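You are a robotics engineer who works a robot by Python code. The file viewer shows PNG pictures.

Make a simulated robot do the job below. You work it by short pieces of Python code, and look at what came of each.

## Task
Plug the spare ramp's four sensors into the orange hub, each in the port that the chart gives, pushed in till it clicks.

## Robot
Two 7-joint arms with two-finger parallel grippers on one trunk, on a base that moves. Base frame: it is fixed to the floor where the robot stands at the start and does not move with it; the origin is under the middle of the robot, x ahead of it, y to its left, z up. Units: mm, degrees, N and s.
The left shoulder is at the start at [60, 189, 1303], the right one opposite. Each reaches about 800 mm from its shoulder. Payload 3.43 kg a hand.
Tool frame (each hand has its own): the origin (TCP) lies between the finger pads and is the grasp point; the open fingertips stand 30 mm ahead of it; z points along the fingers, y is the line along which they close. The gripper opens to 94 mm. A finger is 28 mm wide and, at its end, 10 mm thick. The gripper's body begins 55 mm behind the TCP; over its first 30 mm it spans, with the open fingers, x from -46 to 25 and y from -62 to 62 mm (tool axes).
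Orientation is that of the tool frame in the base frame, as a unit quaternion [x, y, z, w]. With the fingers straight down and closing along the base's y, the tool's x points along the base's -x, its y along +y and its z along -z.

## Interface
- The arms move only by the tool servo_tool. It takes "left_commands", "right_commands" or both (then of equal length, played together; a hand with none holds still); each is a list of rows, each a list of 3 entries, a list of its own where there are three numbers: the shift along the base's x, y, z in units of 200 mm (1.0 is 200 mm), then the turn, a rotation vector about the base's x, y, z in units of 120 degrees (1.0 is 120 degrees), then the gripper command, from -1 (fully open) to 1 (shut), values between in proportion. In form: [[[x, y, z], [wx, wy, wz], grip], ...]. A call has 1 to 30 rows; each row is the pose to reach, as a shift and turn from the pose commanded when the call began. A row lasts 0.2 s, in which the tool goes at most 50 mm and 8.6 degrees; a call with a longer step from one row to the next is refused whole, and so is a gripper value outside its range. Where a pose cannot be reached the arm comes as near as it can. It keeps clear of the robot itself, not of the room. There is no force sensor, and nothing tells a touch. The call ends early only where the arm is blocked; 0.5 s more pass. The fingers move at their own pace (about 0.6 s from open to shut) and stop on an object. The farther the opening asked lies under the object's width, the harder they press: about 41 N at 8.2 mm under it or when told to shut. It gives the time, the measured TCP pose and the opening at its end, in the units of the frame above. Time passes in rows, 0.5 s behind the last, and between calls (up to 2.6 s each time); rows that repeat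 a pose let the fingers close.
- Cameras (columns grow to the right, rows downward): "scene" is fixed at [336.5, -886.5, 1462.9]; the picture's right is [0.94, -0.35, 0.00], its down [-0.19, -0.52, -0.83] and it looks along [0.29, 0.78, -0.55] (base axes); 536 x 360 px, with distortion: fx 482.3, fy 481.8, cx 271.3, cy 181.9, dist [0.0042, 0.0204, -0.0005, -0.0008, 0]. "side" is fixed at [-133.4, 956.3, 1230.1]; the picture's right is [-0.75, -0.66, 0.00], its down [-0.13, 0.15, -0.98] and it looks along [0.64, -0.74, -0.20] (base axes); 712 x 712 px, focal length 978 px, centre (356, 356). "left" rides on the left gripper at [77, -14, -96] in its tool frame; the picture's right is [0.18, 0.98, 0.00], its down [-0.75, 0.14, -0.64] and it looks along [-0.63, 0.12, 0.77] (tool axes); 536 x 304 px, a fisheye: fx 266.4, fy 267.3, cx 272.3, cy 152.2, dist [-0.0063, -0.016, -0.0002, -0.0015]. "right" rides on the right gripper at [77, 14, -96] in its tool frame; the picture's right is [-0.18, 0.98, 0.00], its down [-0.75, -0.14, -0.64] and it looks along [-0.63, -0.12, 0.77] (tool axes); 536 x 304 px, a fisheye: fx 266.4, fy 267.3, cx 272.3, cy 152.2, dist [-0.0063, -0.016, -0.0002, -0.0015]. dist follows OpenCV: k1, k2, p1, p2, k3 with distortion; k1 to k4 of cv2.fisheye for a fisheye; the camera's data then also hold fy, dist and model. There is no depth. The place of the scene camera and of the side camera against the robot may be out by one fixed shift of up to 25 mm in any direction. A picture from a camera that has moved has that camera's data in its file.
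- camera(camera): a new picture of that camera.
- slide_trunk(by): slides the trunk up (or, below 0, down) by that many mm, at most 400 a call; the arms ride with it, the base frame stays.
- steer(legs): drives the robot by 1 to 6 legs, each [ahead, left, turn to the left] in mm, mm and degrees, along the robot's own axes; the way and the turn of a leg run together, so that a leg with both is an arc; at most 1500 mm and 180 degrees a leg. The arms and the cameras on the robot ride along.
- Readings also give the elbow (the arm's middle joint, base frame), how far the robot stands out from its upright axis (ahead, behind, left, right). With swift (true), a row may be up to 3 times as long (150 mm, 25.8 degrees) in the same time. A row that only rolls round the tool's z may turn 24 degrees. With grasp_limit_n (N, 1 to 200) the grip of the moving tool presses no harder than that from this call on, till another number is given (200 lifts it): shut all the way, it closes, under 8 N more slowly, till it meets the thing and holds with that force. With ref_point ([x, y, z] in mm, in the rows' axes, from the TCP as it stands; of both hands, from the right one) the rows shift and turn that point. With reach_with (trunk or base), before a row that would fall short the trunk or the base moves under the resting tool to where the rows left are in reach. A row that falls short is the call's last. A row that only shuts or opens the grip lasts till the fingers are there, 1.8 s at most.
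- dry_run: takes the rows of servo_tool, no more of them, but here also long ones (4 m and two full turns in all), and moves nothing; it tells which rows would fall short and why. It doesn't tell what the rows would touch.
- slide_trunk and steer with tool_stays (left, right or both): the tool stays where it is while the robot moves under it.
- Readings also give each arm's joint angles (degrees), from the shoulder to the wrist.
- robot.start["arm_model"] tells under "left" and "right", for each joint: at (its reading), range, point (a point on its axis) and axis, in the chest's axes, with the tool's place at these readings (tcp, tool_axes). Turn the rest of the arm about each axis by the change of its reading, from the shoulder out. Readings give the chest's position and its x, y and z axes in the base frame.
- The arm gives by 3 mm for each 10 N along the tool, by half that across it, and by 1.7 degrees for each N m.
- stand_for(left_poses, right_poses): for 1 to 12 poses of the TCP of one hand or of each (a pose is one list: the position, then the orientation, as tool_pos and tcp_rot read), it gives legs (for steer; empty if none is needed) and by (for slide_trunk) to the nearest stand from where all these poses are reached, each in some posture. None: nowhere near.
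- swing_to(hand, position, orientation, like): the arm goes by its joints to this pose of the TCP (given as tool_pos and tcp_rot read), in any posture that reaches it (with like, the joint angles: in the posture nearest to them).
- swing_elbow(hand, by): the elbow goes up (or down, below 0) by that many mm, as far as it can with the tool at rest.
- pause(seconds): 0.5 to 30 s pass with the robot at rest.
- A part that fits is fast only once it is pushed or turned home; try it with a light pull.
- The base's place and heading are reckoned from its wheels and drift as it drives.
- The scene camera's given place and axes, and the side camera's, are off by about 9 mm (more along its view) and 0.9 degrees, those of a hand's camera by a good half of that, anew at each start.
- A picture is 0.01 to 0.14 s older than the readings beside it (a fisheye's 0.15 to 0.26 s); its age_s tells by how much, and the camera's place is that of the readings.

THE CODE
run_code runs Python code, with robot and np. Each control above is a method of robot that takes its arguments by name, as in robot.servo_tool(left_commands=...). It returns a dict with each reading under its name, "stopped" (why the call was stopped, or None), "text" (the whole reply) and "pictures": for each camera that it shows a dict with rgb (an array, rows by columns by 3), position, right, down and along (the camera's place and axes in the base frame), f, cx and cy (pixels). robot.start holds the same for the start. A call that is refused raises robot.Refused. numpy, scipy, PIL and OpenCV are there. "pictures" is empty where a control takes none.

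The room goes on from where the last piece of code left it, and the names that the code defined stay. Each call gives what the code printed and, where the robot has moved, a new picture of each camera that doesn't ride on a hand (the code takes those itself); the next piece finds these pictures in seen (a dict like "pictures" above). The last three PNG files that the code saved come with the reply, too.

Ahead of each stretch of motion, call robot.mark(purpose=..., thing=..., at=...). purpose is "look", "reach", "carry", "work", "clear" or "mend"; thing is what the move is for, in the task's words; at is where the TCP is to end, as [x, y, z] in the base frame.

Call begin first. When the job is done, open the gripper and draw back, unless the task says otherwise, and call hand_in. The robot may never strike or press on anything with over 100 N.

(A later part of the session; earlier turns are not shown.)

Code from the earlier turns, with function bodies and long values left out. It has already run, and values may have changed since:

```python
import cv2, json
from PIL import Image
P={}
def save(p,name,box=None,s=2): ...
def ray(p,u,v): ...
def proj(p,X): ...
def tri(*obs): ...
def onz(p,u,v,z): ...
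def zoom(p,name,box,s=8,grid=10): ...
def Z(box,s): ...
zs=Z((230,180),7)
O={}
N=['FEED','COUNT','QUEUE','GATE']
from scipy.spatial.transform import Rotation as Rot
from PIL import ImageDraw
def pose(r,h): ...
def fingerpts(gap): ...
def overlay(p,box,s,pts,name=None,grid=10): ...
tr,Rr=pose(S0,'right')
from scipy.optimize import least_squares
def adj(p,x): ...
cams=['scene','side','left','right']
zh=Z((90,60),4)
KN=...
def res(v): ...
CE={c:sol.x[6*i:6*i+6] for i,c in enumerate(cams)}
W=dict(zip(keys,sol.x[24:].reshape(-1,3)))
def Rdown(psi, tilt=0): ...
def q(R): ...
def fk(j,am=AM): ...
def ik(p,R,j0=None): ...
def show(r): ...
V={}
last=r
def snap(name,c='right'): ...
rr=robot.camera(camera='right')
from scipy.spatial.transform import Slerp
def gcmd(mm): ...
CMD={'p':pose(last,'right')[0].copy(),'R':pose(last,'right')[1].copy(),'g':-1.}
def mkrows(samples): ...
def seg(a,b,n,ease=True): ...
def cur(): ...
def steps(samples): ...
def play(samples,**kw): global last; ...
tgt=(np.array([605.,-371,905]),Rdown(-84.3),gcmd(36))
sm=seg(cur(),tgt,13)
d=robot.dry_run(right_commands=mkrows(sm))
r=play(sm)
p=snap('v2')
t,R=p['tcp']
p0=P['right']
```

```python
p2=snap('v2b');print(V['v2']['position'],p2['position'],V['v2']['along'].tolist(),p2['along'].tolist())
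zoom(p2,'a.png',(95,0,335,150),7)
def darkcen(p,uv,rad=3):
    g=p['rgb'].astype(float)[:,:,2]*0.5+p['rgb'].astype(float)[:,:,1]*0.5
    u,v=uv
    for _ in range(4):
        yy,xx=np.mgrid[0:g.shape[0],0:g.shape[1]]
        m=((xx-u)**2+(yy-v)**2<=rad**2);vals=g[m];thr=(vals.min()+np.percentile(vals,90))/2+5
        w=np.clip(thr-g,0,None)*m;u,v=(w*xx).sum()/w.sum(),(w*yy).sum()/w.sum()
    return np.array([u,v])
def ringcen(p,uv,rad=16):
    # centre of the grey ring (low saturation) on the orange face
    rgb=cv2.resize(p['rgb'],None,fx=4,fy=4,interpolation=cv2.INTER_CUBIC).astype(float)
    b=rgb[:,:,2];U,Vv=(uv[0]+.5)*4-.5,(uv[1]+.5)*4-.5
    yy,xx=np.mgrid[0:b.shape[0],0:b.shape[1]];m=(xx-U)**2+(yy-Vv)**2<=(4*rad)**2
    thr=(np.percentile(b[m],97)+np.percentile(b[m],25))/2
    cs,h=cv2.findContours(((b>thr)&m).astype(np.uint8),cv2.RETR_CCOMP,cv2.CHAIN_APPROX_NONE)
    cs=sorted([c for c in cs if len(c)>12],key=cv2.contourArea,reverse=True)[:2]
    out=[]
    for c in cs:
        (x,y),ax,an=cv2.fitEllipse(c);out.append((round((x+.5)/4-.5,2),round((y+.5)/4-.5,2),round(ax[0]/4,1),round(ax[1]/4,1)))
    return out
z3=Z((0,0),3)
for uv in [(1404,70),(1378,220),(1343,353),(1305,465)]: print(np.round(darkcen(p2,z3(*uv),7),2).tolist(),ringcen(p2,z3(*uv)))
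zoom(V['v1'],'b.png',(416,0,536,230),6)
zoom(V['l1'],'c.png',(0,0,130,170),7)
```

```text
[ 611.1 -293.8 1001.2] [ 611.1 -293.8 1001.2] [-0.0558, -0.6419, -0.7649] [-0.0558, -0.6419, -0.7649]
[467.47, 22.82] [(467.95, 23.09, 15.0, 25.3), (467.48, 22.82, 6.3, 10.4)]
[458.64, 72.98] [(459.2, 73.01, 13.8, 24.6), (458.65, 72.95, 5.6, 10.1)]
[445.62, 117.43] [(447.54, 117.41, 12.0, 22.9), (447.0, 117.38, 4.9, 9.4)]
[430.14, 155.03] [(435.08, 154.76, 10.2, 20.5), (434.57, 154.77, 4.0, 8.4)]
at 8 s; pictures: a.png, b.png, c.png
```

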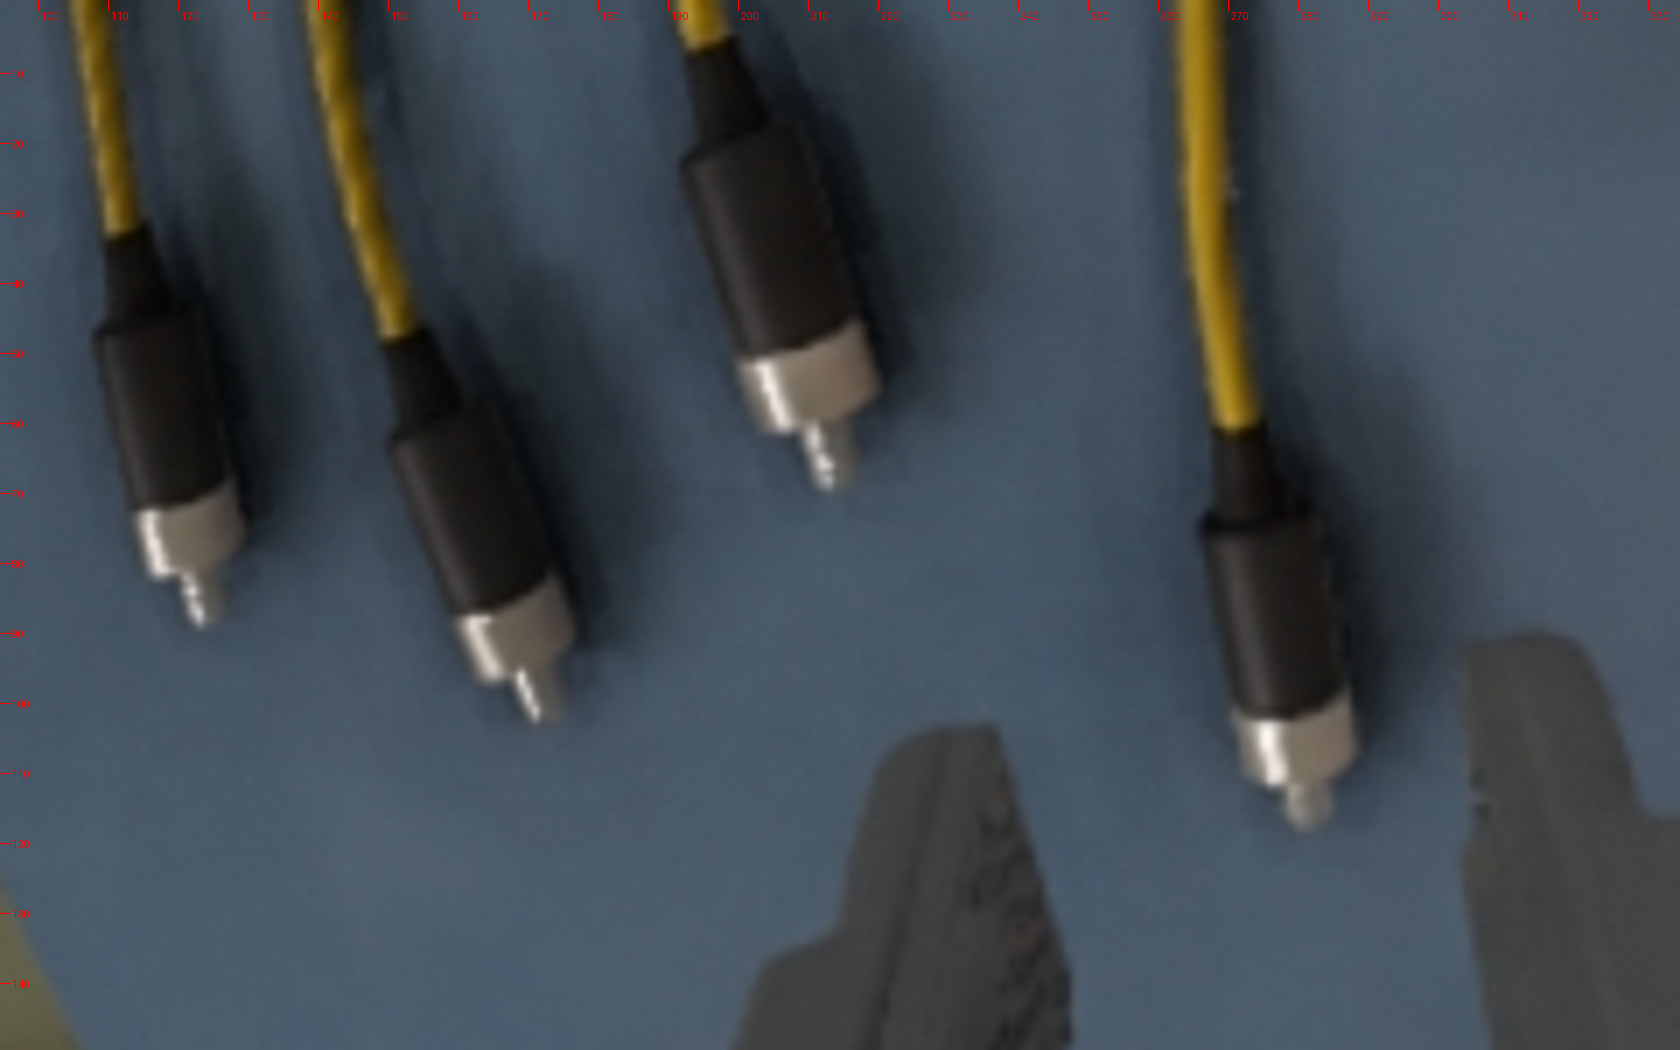

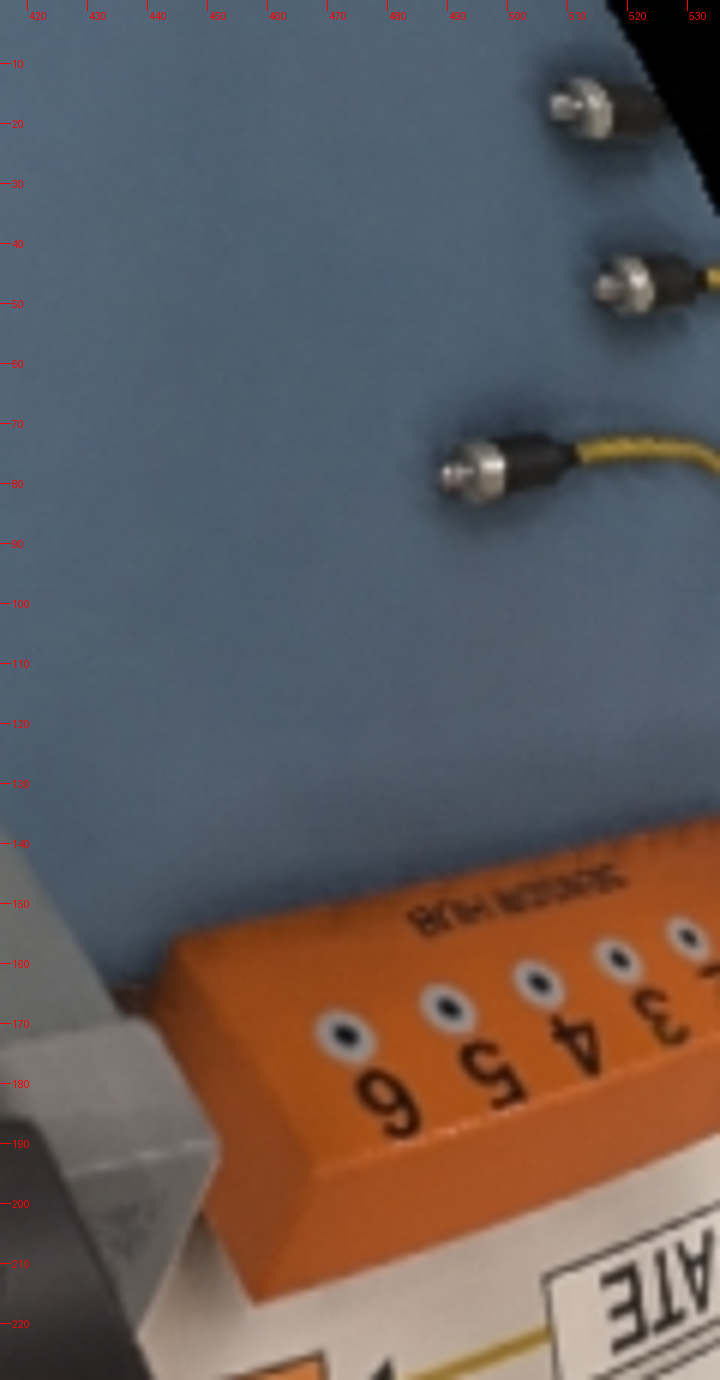

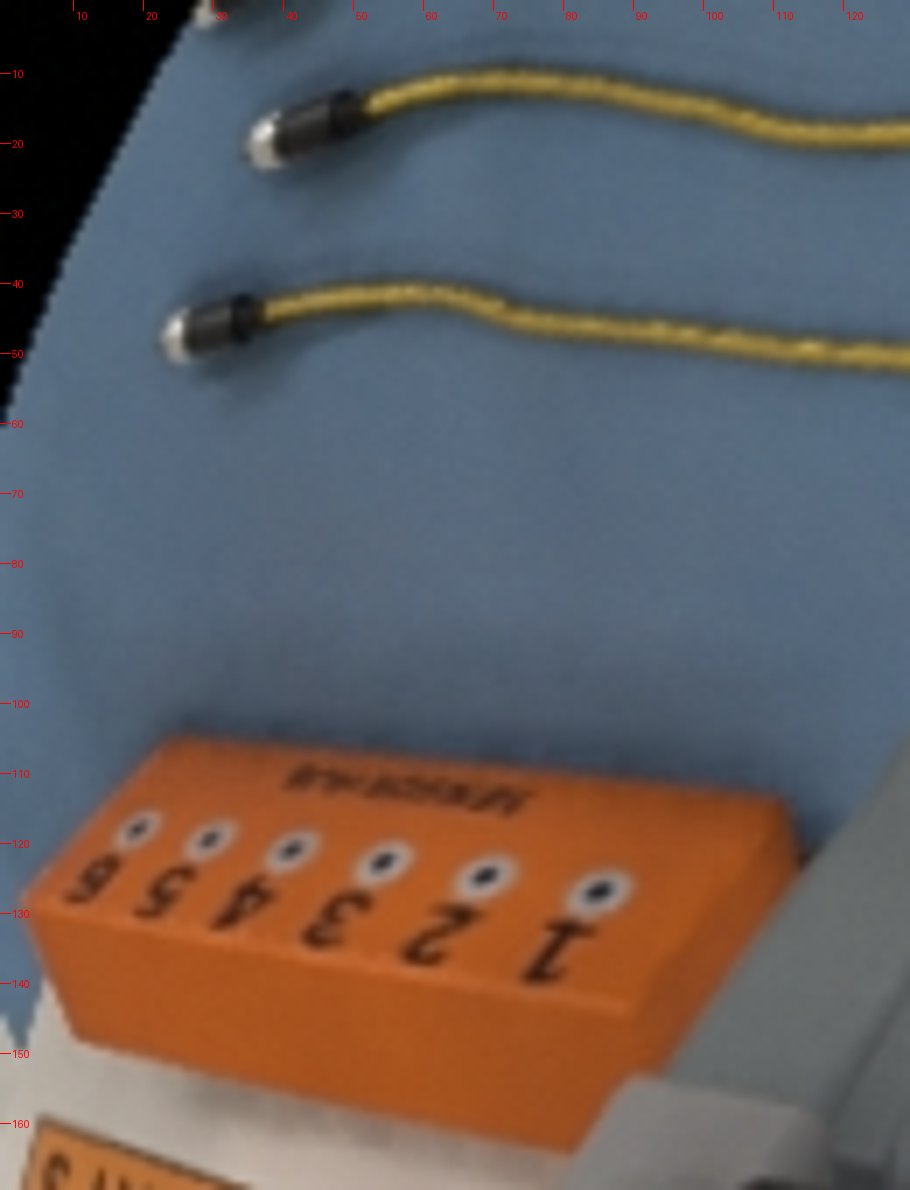

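```python
V['scene']=dict(P['scene'],cam='scene');V['side']=dict(P['side'],cam='side');V['left']=dict(P['left'],cam='left',epoch=0);V['right']=dict(P['right'],cam='right',epoch=0)
za=Z((95,0),7);zb=Z((416,0),6);zc=Z((0,0),7)
for k,uv in {'p3':(467.5,22.85),'p4':(458.7,72.95),'p5':(447.0,117.4),'p6':(434.6,154.8)}.items(): O[k]['v2']=uv
for k,a in {'FEED_b':(126,232),'COUNT_b':(400,333),'QUEUE_b':(708,43),'GATE_b':(1240,425),'FEED_c':(190,528),'COUNT_c':(515,626),'QUEUE_c':(810,372),'GATE_c':(1296,728)}.items(): O[k]['v2']=za(*a)
O['FEED_t']['v2']=za(207,615);O['COUNT_t']={'v2':za(546,708),'scene':zs(320,958),'v1':zb(562,106)}
O['QUEUE_t']={'v2':za(836,478),'scene':zs(437,840),'v1':zb(606,289)};O['GATE_t']={'v2':za(1310,815),'scene':zs(697,922),'v1':zb(451,474)}
for k,a in {'p6':(346,1035),'p5':(449,1008),'p4':(539,983),'p3':(619,959),'p2':(688,938),'GATE_b':(578,454),'GATE_c':(482,471),'QUEUE_c':(632,286),'QUEUE_b':(706,277),'COUNT_c':(590,109),'hubBR':(173,941),'hubTR':(314,1172),'hubTRb':(257,1306)}.items(): O[k]['v1']=zb(*a)
for k,a in {'p1':(599,892),'p2':(486,877),'p3':(384,863),'p4':(292,850),'p5':(210,840),'p6':(137,830),'GATE_b':(263,312),'GATE_c':(181,336),'QUEUE_b':(366,108),'QUEUE_c':(267,143),'hubBR':(171,735),'hubBL':(783,803),'hubTR':(21,901),'hubTL':(630,1012),'hubTRb':(78,1040)}.items(): O[k]['l1']=zc(*a)
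O['hubBR']['v2']=z3(1228,445);O['hubTR']['v2']=z3(1335,627);O['hubTRb']['v2']=z3(1447,604)
O['sG']['l1']=z3(677,548);O['sQ']['l1']=z3(855,570);O['sC']['l1']=z3(1020,585)
# nominal mount of the right camera in the tool frame
al=np.array([-0.6312,-0.1190,0.7665]);ri=np.array([-0.1850,0.9827,0.0]);al/=np.linalg.norm(al);ri-=al*(al@ri);ri/=np.linalg.norm(ri)
MOUNT=dict(V['v2'],position=np.array([77.,14,-96]),right=ri,down=np.cross(al,ri),along=al)
TK=[((14,47,30),zh(1057,100),1.5),((-14,47,30),zh(1058,262),2.5),((14,-47,30),zh(401,210),1.5),((-14,-47,30),zh(461,352),2.),
    ((14,-18,30),za(998,724),1.),((14,18,30),za(1462,645),1.5),((-14,-18,30),za(1072,975),2.)]
KN0=[k for k in KN if k[0]!='right'];KN1=[]
def ep(X,e): return Rot.from_euler('z',e[2],degrees=True).apply(X)+[e[0],e[1],0]
def epview(p,e):
    q_=dict(p);R=Rot.from_euler('z',e[2],degrees=True).as_matrix()
    q_['position']=R@p['position']+[e[0],e[1],0]
    for a in('right','down','along'):q_[a]=R@p[a]
    return q_
def BA(verbose=True):
    global W,CE,CV
    keys=list(O);views=sorted({v for o in O.values() for v in o if V[v]['cam'] in('left','right')})
    X0=np.array([W[k] if k in W else tri(*[(V[c],*uv) for c,uv in O[k].items()])[0] for k in keys]);nv=len(views)
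    def mk(v):
        ce={c:v[6*i:6*i+6] for i,c in enumerate(cams)};e=v[24:27];C={c:adj(V[c],ce[c]) for c in cams[:2]}
        for i,n in enumerate(views):
            p=V[n]
            if p.get('epoch')==0:p=epview(p,e)
            C[n]=adj(p,ce[p['cam']]+v[27+6*i:33+6*i])
        return ce,e,C,v[27+6*nv:].reshape(-1,3)
    def res(v):
        ce,e,C,X=mk(v);r=[];Wd=dict(zip(keys,X))
        for k,x in Wd.items():
            for c,uv in O[k].items(): r+=list((proj(C[c],x)-uv)/(0.3 if k[0]=='p' else 0.7))
        for c,x,uv,s in KN0: r+=list((proj(C[c],ep(x,e))-uv)/s)
        for c,x,uv,s in KN1: r+=list((proj(C[c],x)-uv)/s)
        m=adj(MOUNT,ce['right'])
        for x,uv,s in TK: r+=list((proj(m,x)-uv)/s)
        for i,c in enumerate(cams): r+=list(ce[c][:3]/(14 if i<2 else 3))+list(ce[c][3:]/(.6 if i<2 else .35))
        r+=list(e/[3,3,.3])
        for i in range(nv): r+=list(v[27+6*i:30+6*i]/0.6)+list(v[30+6*i:33+6*i]/0.15)
        for i in range(1,6): r.append((Wd['p%d'%i][2]-Wd['p%d'%(i+1)][2])/.1)
        for i in range(2,6): r+=list((Wd['p%d'%(i-1)]+Wd['p%d'%(i+1)]-2*Wd['p%d'%i])/.1)
        r.append((Wd['hubBR'][2]-Wd['hubBL'][2])/.5)
        return np.array(r)
    v0=np.r_[np.concatenate([CE[c] for c in cams]),np.zeros(3+6*nv),X0.ravel()]
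    s=least_squares(res,v0,loss='soft_l1',max_nfev=30)
    CE,e,CV,X=mk(s.x);W=dict(zip(keys,X))
    cov=np.linalg.inv(s.jac.T@s.jac);sd=np.sqrt(np.diag(cov))
    print('cost',round(s.cost,1),len(s.fun),'epoch',e,{c:np.round(CE[c],2).tolist() for c in cams},'sd right',np.round(sd[18:24],2).tolist())
    if verbose:
        for i,k in enumerate(keys): print(k,W[k],sd[27+6*nv+3*i:30+6*nv+3*i])
        for i,n in enumerate(views): print(n,np.round(s.x[27+6*i:33+6*i],2).tolist())
BA()
```

```text
cost 36.7 371 epoch [ 4.7 -1.2 -0.2] {'scene': [5.51, 14.09, 21.39, 0.13, -0.58, 1.41], 'side': [0.37, 8.57, 10.09, -0.44, 0.28, -0.43], 'left': [1.89, 2.97, 2.19, -0.48, 0.05, 0.03], 'right': [-0.92, -0.31, -7.19, 0.19, 0.24, -0.02]} sd right [0.72, 0.65, 1.32, 0.22, 0.18, 0.17]
p1 [ 730.3 -239.8  864.2] [1.  1.1 1.4]
p2 [ 730.5 -275.7  864.2] [0.9 1.  1.4]
p3 [ 730.7 -311.6  864.2] [0.9 1.  1.4]
p4 [ 730.9 -347.6  864.2] [0.9 0.9 1.4]
p5 [ 731.1 -383.5  864.2] [0.9 0.9 1.4]
p6 [ 731.3 -419.5  864.2] [0.9 0.9 1.4]
FEED_b [ 487.6 -312.4  827.6] [1.1 1.1 1.2]
COUNT_b [ 518.2 -331.6  827.6] [1.  1.  1.3]
QUEUE_b [ 557.3 -308.   827.5] [0.9 1.  1.3]
GATE_b [ 604.2 -354.2  826.9] [0.9 1.  1.3]
FEED_c [ 484.3 -348.2  828. ] [1.1 1.1 1.3]
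COUNT_c [ 522.3 -367.3  828.3] [1.  1.  1.2]
QUEUE_c [ 561.7 -343.6  828. ] [0.9 1.  1.2]
GATE_c [ 607.6 -389.8  827.5] [0.9 1.  1.3]
hubTR [ 734.2 -448.2  897.1] [1.1 1.1 1.5]
hubBR [ 733.2 -448.7  820.4] [1.2 1.1 1.6]
hubTL [ 731.7 -210.5  898.5] [1.3 1.6 1.7]
hubBL [ 731.8 -211.2  820.4] [1.4 1.6 1.6]
hubTRb [ 780.2 -447.1  898.3] [1.2 1.1 1.6]
hubTLb [ 778.5 -210.4  897.8] [1.5 1.8 1.8]
FEED_t [ 483.2 -359.6  828.3] [1.2 1.1 1.4]
sG [821.5  -9.7 845.2] [1.8 2.  2. ]
sQ [820.4  90.3 845.9] [2.  2.2 2.1]
sC [819.  189.8 845.8] [2.1 2.5 2.2]
sF [818.4 287.9 845.6] [2.8 3.  2.4]
tabL [421.  385.3 819.2] [2.9 2.7 2. ]
COUNT_t [ 523.3 -378.2  828. ] [1.  1.  1.3]
QUEUE_t [ 562.6 -355.2  828.3] [0.9 1.  1.4]
GATE_t [ 608.5 -401.   827.6] [0.9 1.  1.4]
l1 [-0.01, 0.03, -0.02, -0.01, -0.04, -0.04]
left [0.08, 0.05, 0.09, -0.05, 0.05, 0.05]
right [0.12, 0.2, 0.16, -0.04, -0.01, -0.01]
v1 [-0.2, 0.23, -0.21, -0.04, 0.05, 0.1]
v2 [-0.16, -0.08, -0.33, 0.07, -0.04, -0.11]
at 8 s; pictures: none, as the robot has not moved
```

```python
def circ(c,ax,r,n=40):
    ax=ax/np.linalg.norm(ax);u=np.cross(ax,[0,0,1.]);u/=np.linalg.norm(u);w=np.cross(ax,u)
    return [c+r*(np.cos(a)*u+np.sin(a)*w) for a in np.linspace(0,2*np.pi,n)]
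PROF=[(0,3),(10,4.3),(10,7.3),(32,7.3),(32,7.5),(40,7.5),(40,3),(49,3)]
def plugwire(b,ax): return [circ(b+ax*s,ax,r) for s,r in PROF]
def wires(p,img,box,s,lines,name=None,grid=10,col=(255,0,255)):
    im=zoom(img,None,box,s,grid) if not isinstance(img,Image.Image) else img;d=ImageDraw.Draw(im)
    for L in lines:
        d.line([tuple((proj(p,X)-box[:2]+.5)*s) for X in L],fill=col,width=1)
    if name: im.save(name)
    return im
def fingerwire(gap):
    L=[]
    for sy in(-1,1):
        y=sy*gap/2;y2=sy*(gap/2+10)
        L.append([np.array(v,float) for v in [(14,y,0),(14,y,30),(-14,y,30),(-14,y,0)]]);L.append([np.array(v,float) for v in [(14,y2,0),(14,y2,30),(14,y,30)]])
    return L
AX={}
for n in N:
    a=W[n+'_t']-W[n+'_b'];AX[n]=a/np.linalg.norm(a);print(n,np.linalg.norm(a),np.degrees(np.arctan2(a[1],a[0])),np.degrees(np.arcsin(AX[n][2])))
box=(170,0,340,160)
im=wires(CV['v2'],V['v2b'],box,8,sum([plugwire(W[n+'_b'],AX[n]) for n in N],[]))
wires(adj(MOUNT,CE['right']),im,box,8,fingerwire(36.1),'a.png',col=(0,255,0))
t,R=V['v2']['tcp'];fw=[[t+R@x for x in L] for L in fingerwire(36.1)]
wires(CV['scene'],seen['scene'],(270,200,380,325),8,fw,'b.png',col=(0,255,0))
wires(CV['side'],seen['side'],(510,290,610,420),8,fw,'c.png',col=(0,255,0))
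```

```text
FEED 47.48686003230934 -95.3124783553563 0.8645196049491052
COUNT 46.87844766445555 -83.68089802996315 0.5277093521298136
QUEUE 47.55611496780514 -83.613848951021 0.9450499910214052
GATE 46.94848862340395 -84.75123814882835 0.8969371053464935
at 8 s; pictures: a.png, b.png, c.png
```

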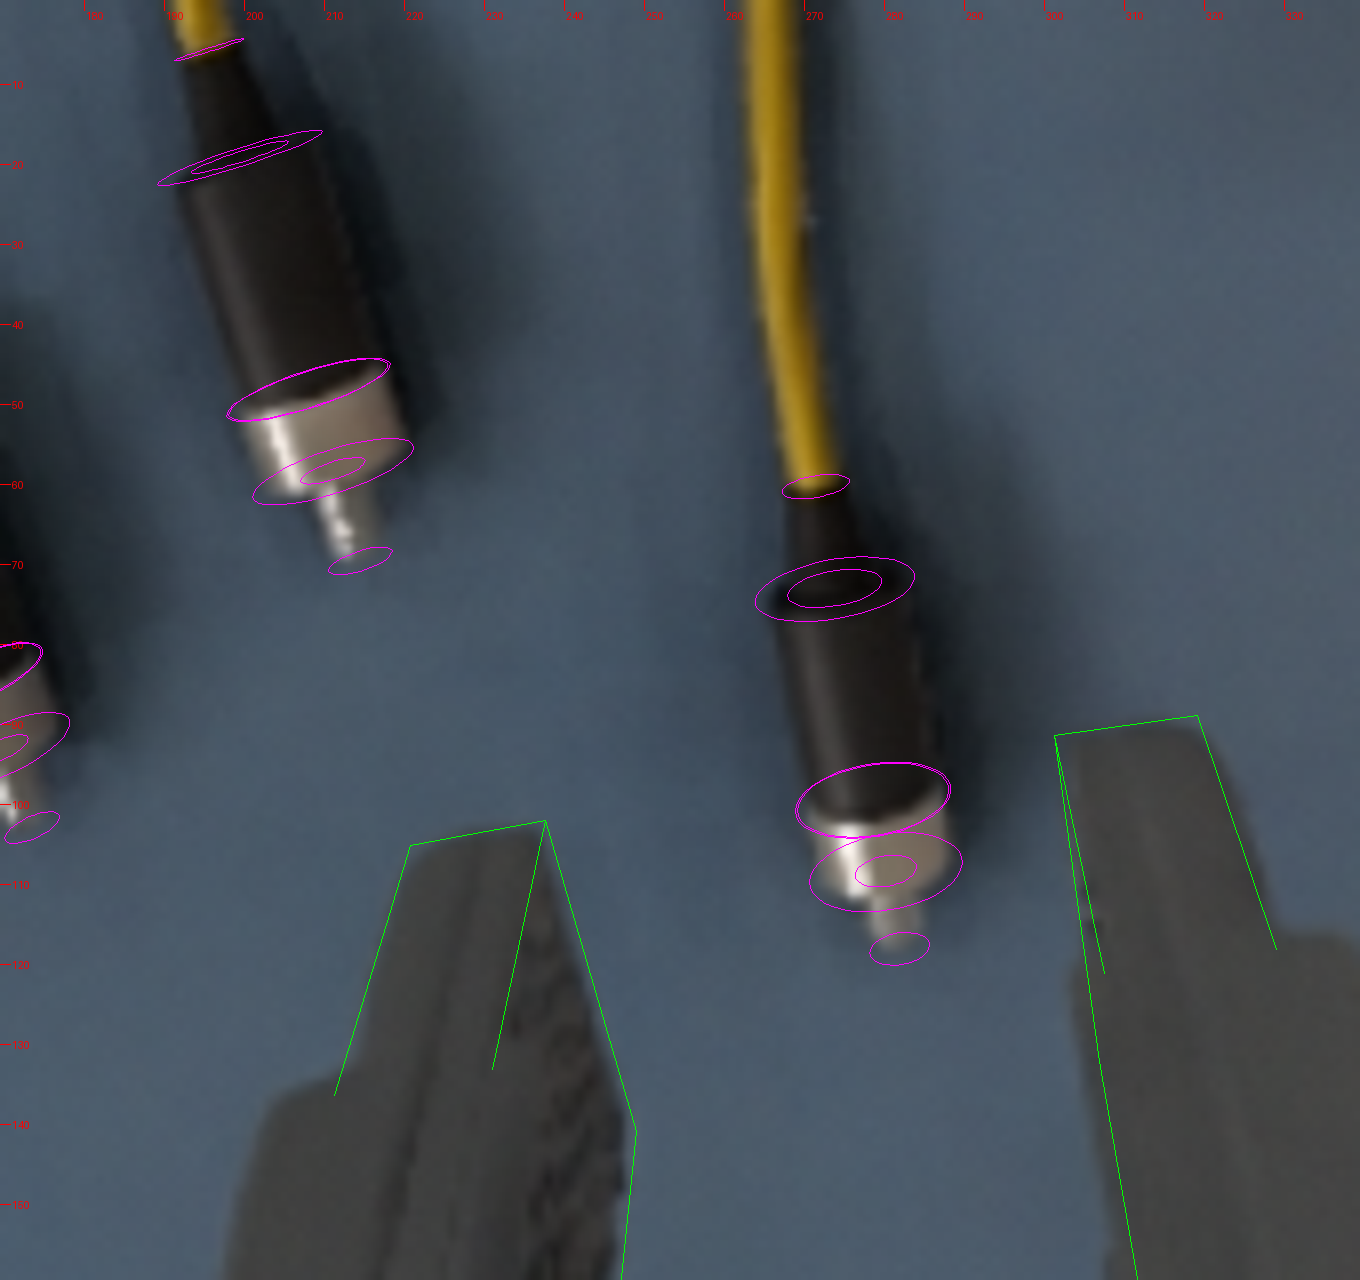

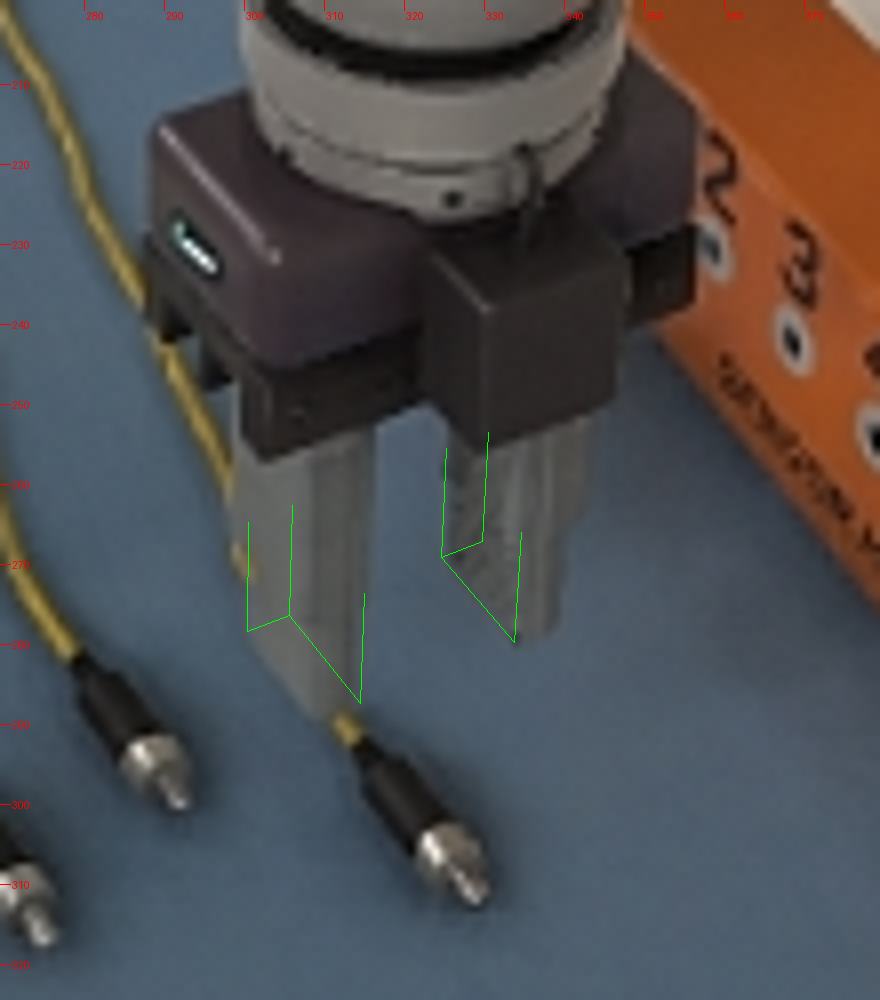

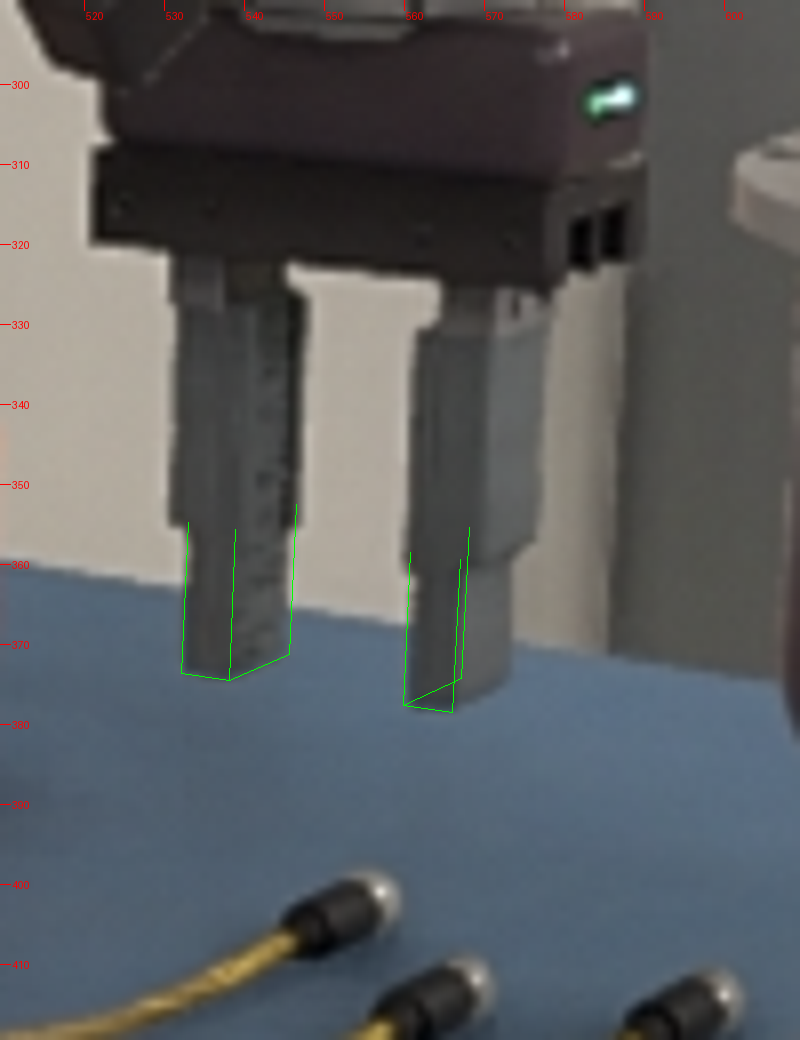

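```python
PROF=[(0,2.8),(10,4),(10,6.5),(31,6.5),(31,6.9),(39,6.9),(39,2.6),(48,2.6)]
def grasp_pose(n,z=852.):
    a=AX[n].copy();a[2]=0;a/=np.linalg.norm(a);g=W[n+'_b']+18*a;g[2]=z
    return g,Rdown(np.degrees(np.arctan2(a[1],a[0])))
g,Rg=grasp_pose('GATE');print(g)
robot.mark(purpose='reach',thing='GATE sensor plug',at=g.tolist())
r=play(seg(cur(),(g,Rg,gcmd(30)),4))
p=snap('v3');save(p,'a.png',s=3)
if not r['stopped']:
    r=play([(g,Rg,1.)])
    p=snap('v4');zoom(p,'b.png',(190,60,360,210),8)
```

```text
[ 605.9 -372.1  852. ]
stopped None t 9.6 tcp [ 605.3 -371.5  852.9] err [-0.6  0.6  0.9] rot err [-0.42, 0.22, 0.18] gap 29.7 J [6.1, 41.5, 26.6, 98.7, -1.4, 13.3, 79.7]
stopped None t 10.2 tcp [ 604.9 -370.6  852.9] err [-1.   1.5  0.9] rot err [-0.26, 0.39, 0.18] gap 11.8 J [6.1, 41.6, 26.5, 98.5, -1.3, 13.6, 79.7]
at 10 s; pictures: scene, side, a.png, b.png
```

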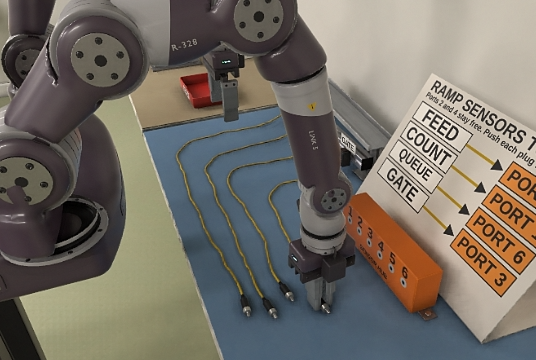

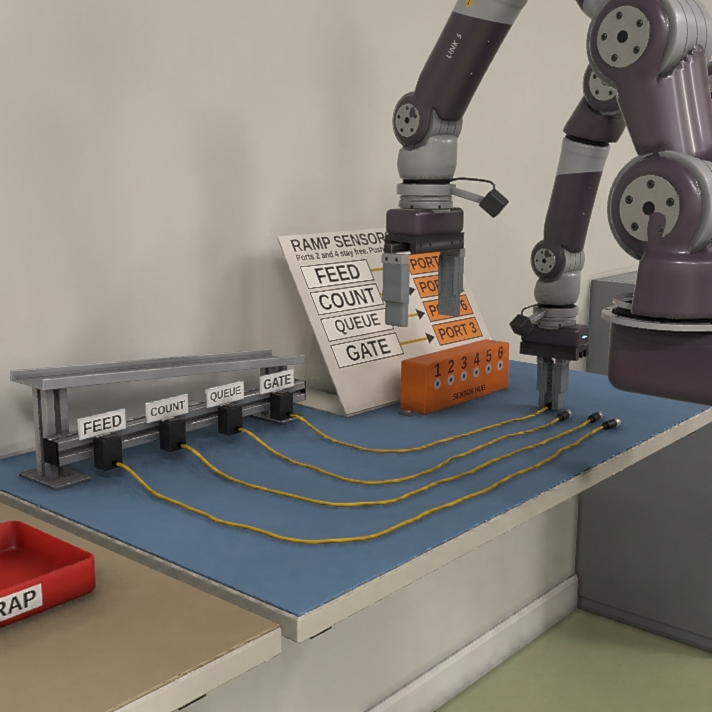

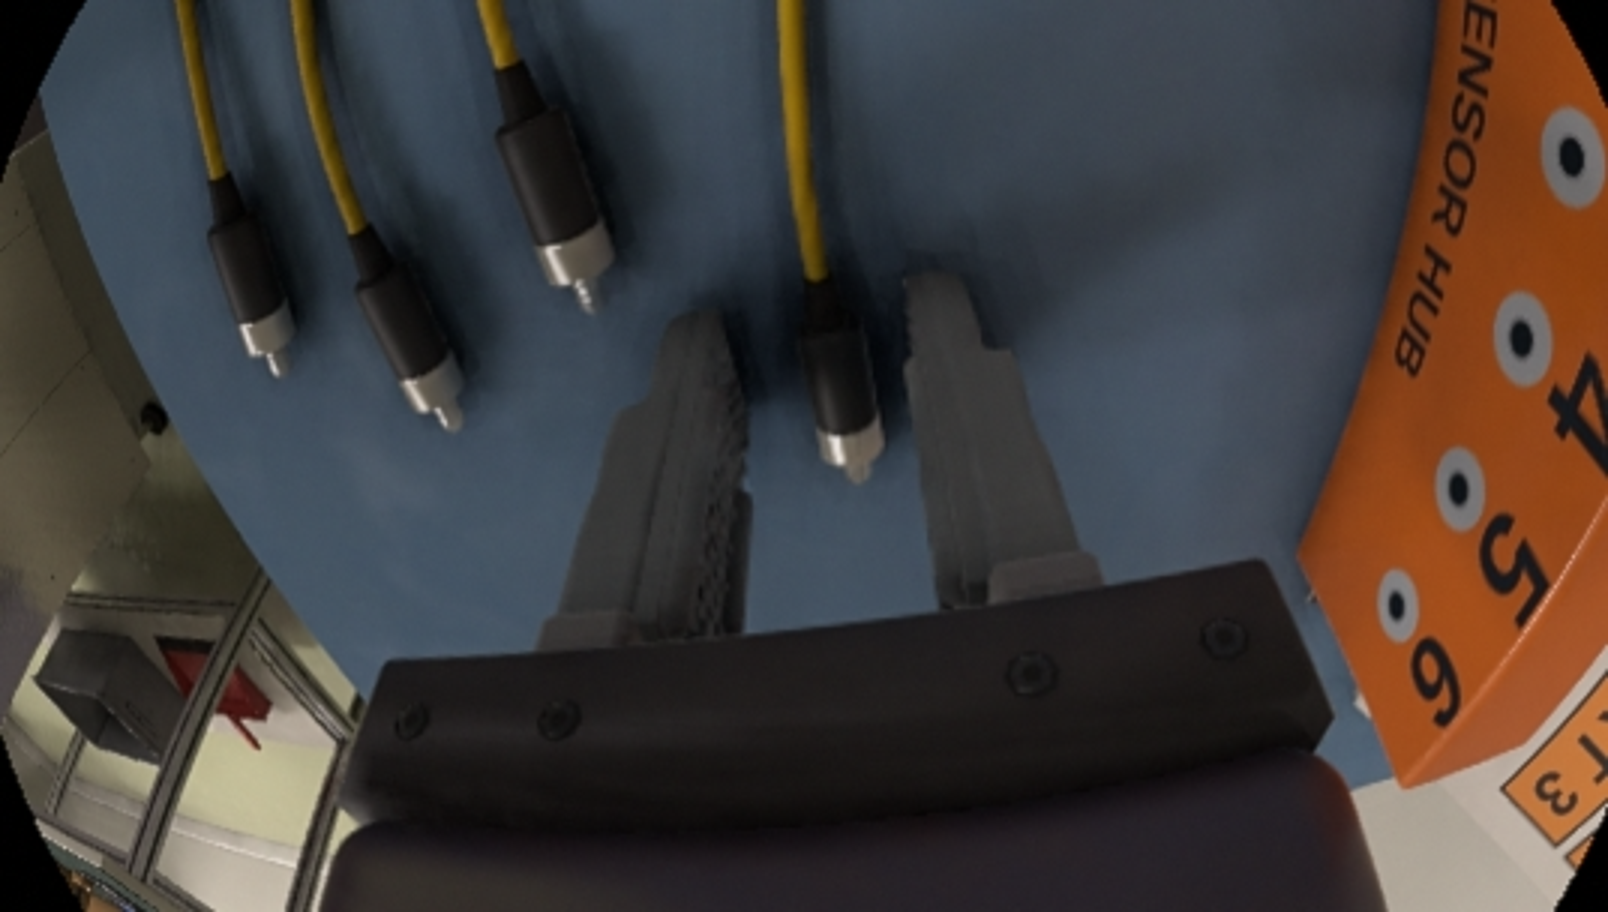

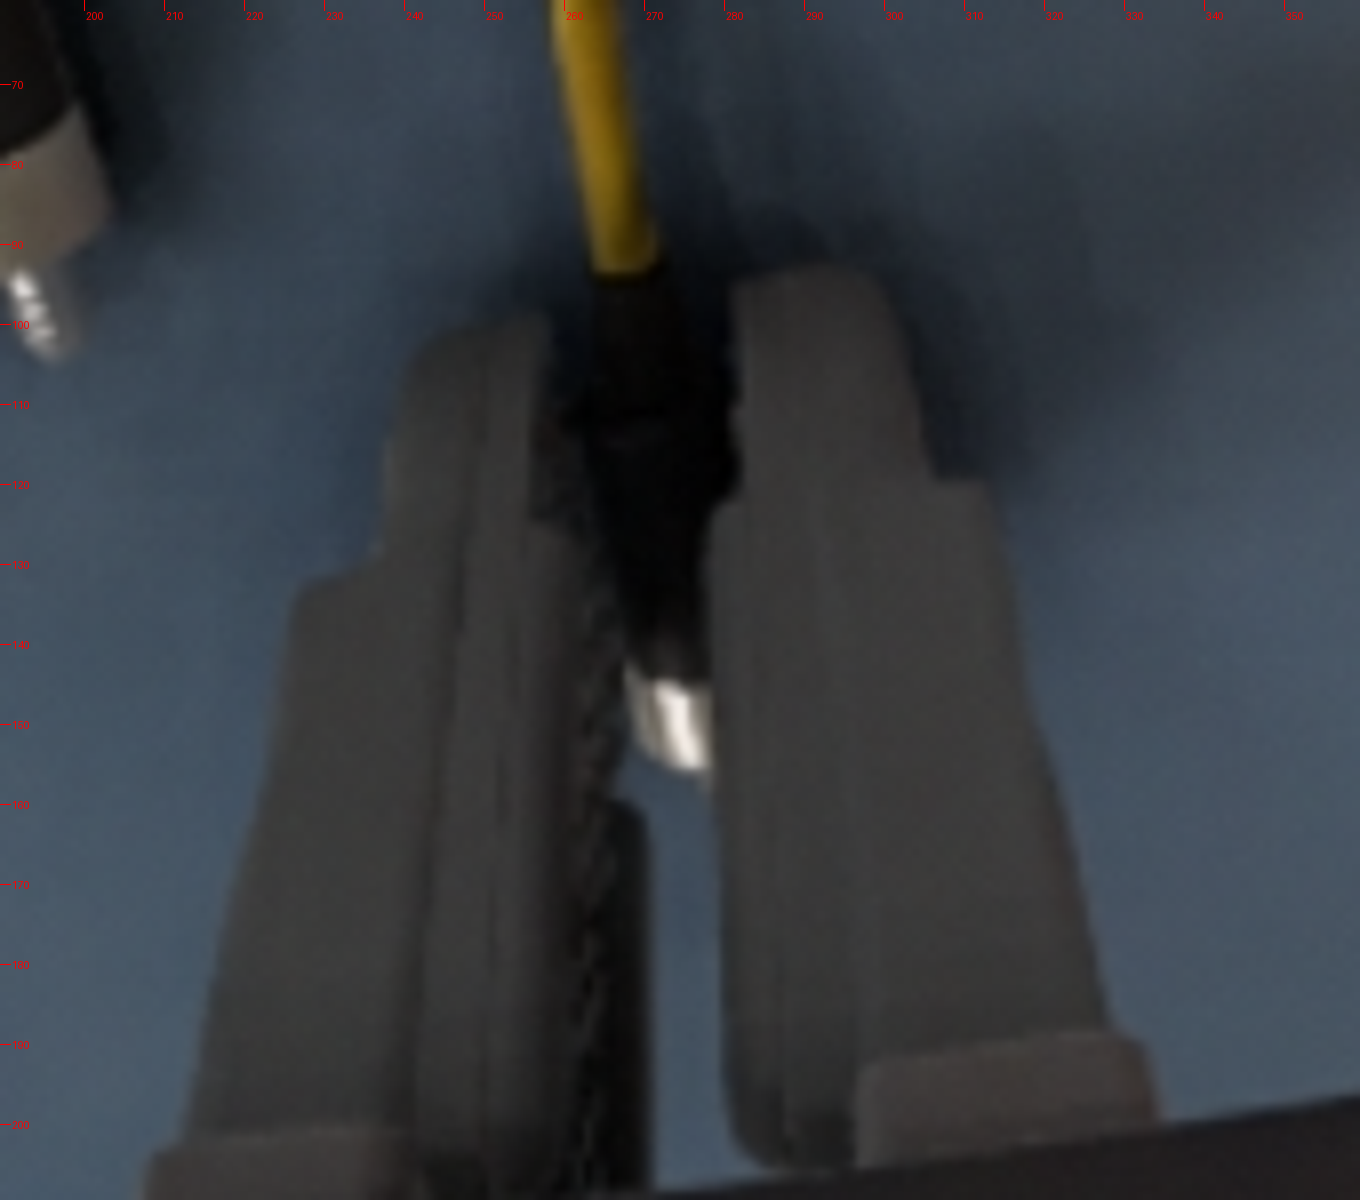

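```python
p=snap('v4b');print(V['v3']['position'],V['v4']['position'],p['position'],V['v3']['age_s'])
def autoports(name,rad=None,ids=range(1,7),cv=None,verbose=True):
    p=V[name];cv=cv or adj(p,CE['right']);out={}
    for i in ids:
        X=W['p%d'%i];uv=proj(cv,X)
        if not(12<uv[0]<524 and 10<uv[1]<294): continue
        rr=max(np.linalg.norm(proj(cv,X+d)-uv) for d in ([0,9,0],[0,0,9]))
        try: e=ringcen(p,uv,rr*1.15)
        except Exception as ex: e=[]
        if verbose: print(i,uv,e)
        out[i]=(uv,e)
    return out
o=autoports('v4b')
box=(50,0,330,170)
wires(adj(p,CE['right']),p,box,6,sum([plugwire(W[n+'_b'],AX[n]) for n in N],[]),'a.png')
zoom(p,'b.png',(50,0,220,160),8)
zoom(seen['scene'],'c.png',(290,270,350,330),14)
```

```text
[ 610.7 -293.6  948.2] [ 612.  -294.3  948.6] [ 612.  -294.3  948.6] 0.241
3 [522.5  51.5] [(523.43, 52.13, 20.8, 33.5), (522.77, 52.0, 8.6, 13.8)]
4 [505.7 112.5] [(506.64, 112.96, 19.1, 31.5), (506.03, 112.88, 7.9, 12.8)]
5 [484.6 162.9] [(485.61, 163.12, 16.1, 27.9), (485.07, 163.1, 6.7, 11.5)]
6 [463.9 201.9] [(464.93, 201.98, 13.2, 24.1), (464.37, 202.04, 5.5, 10.0)]
at 10 s; pictures: a.png, b.png, c.png
```

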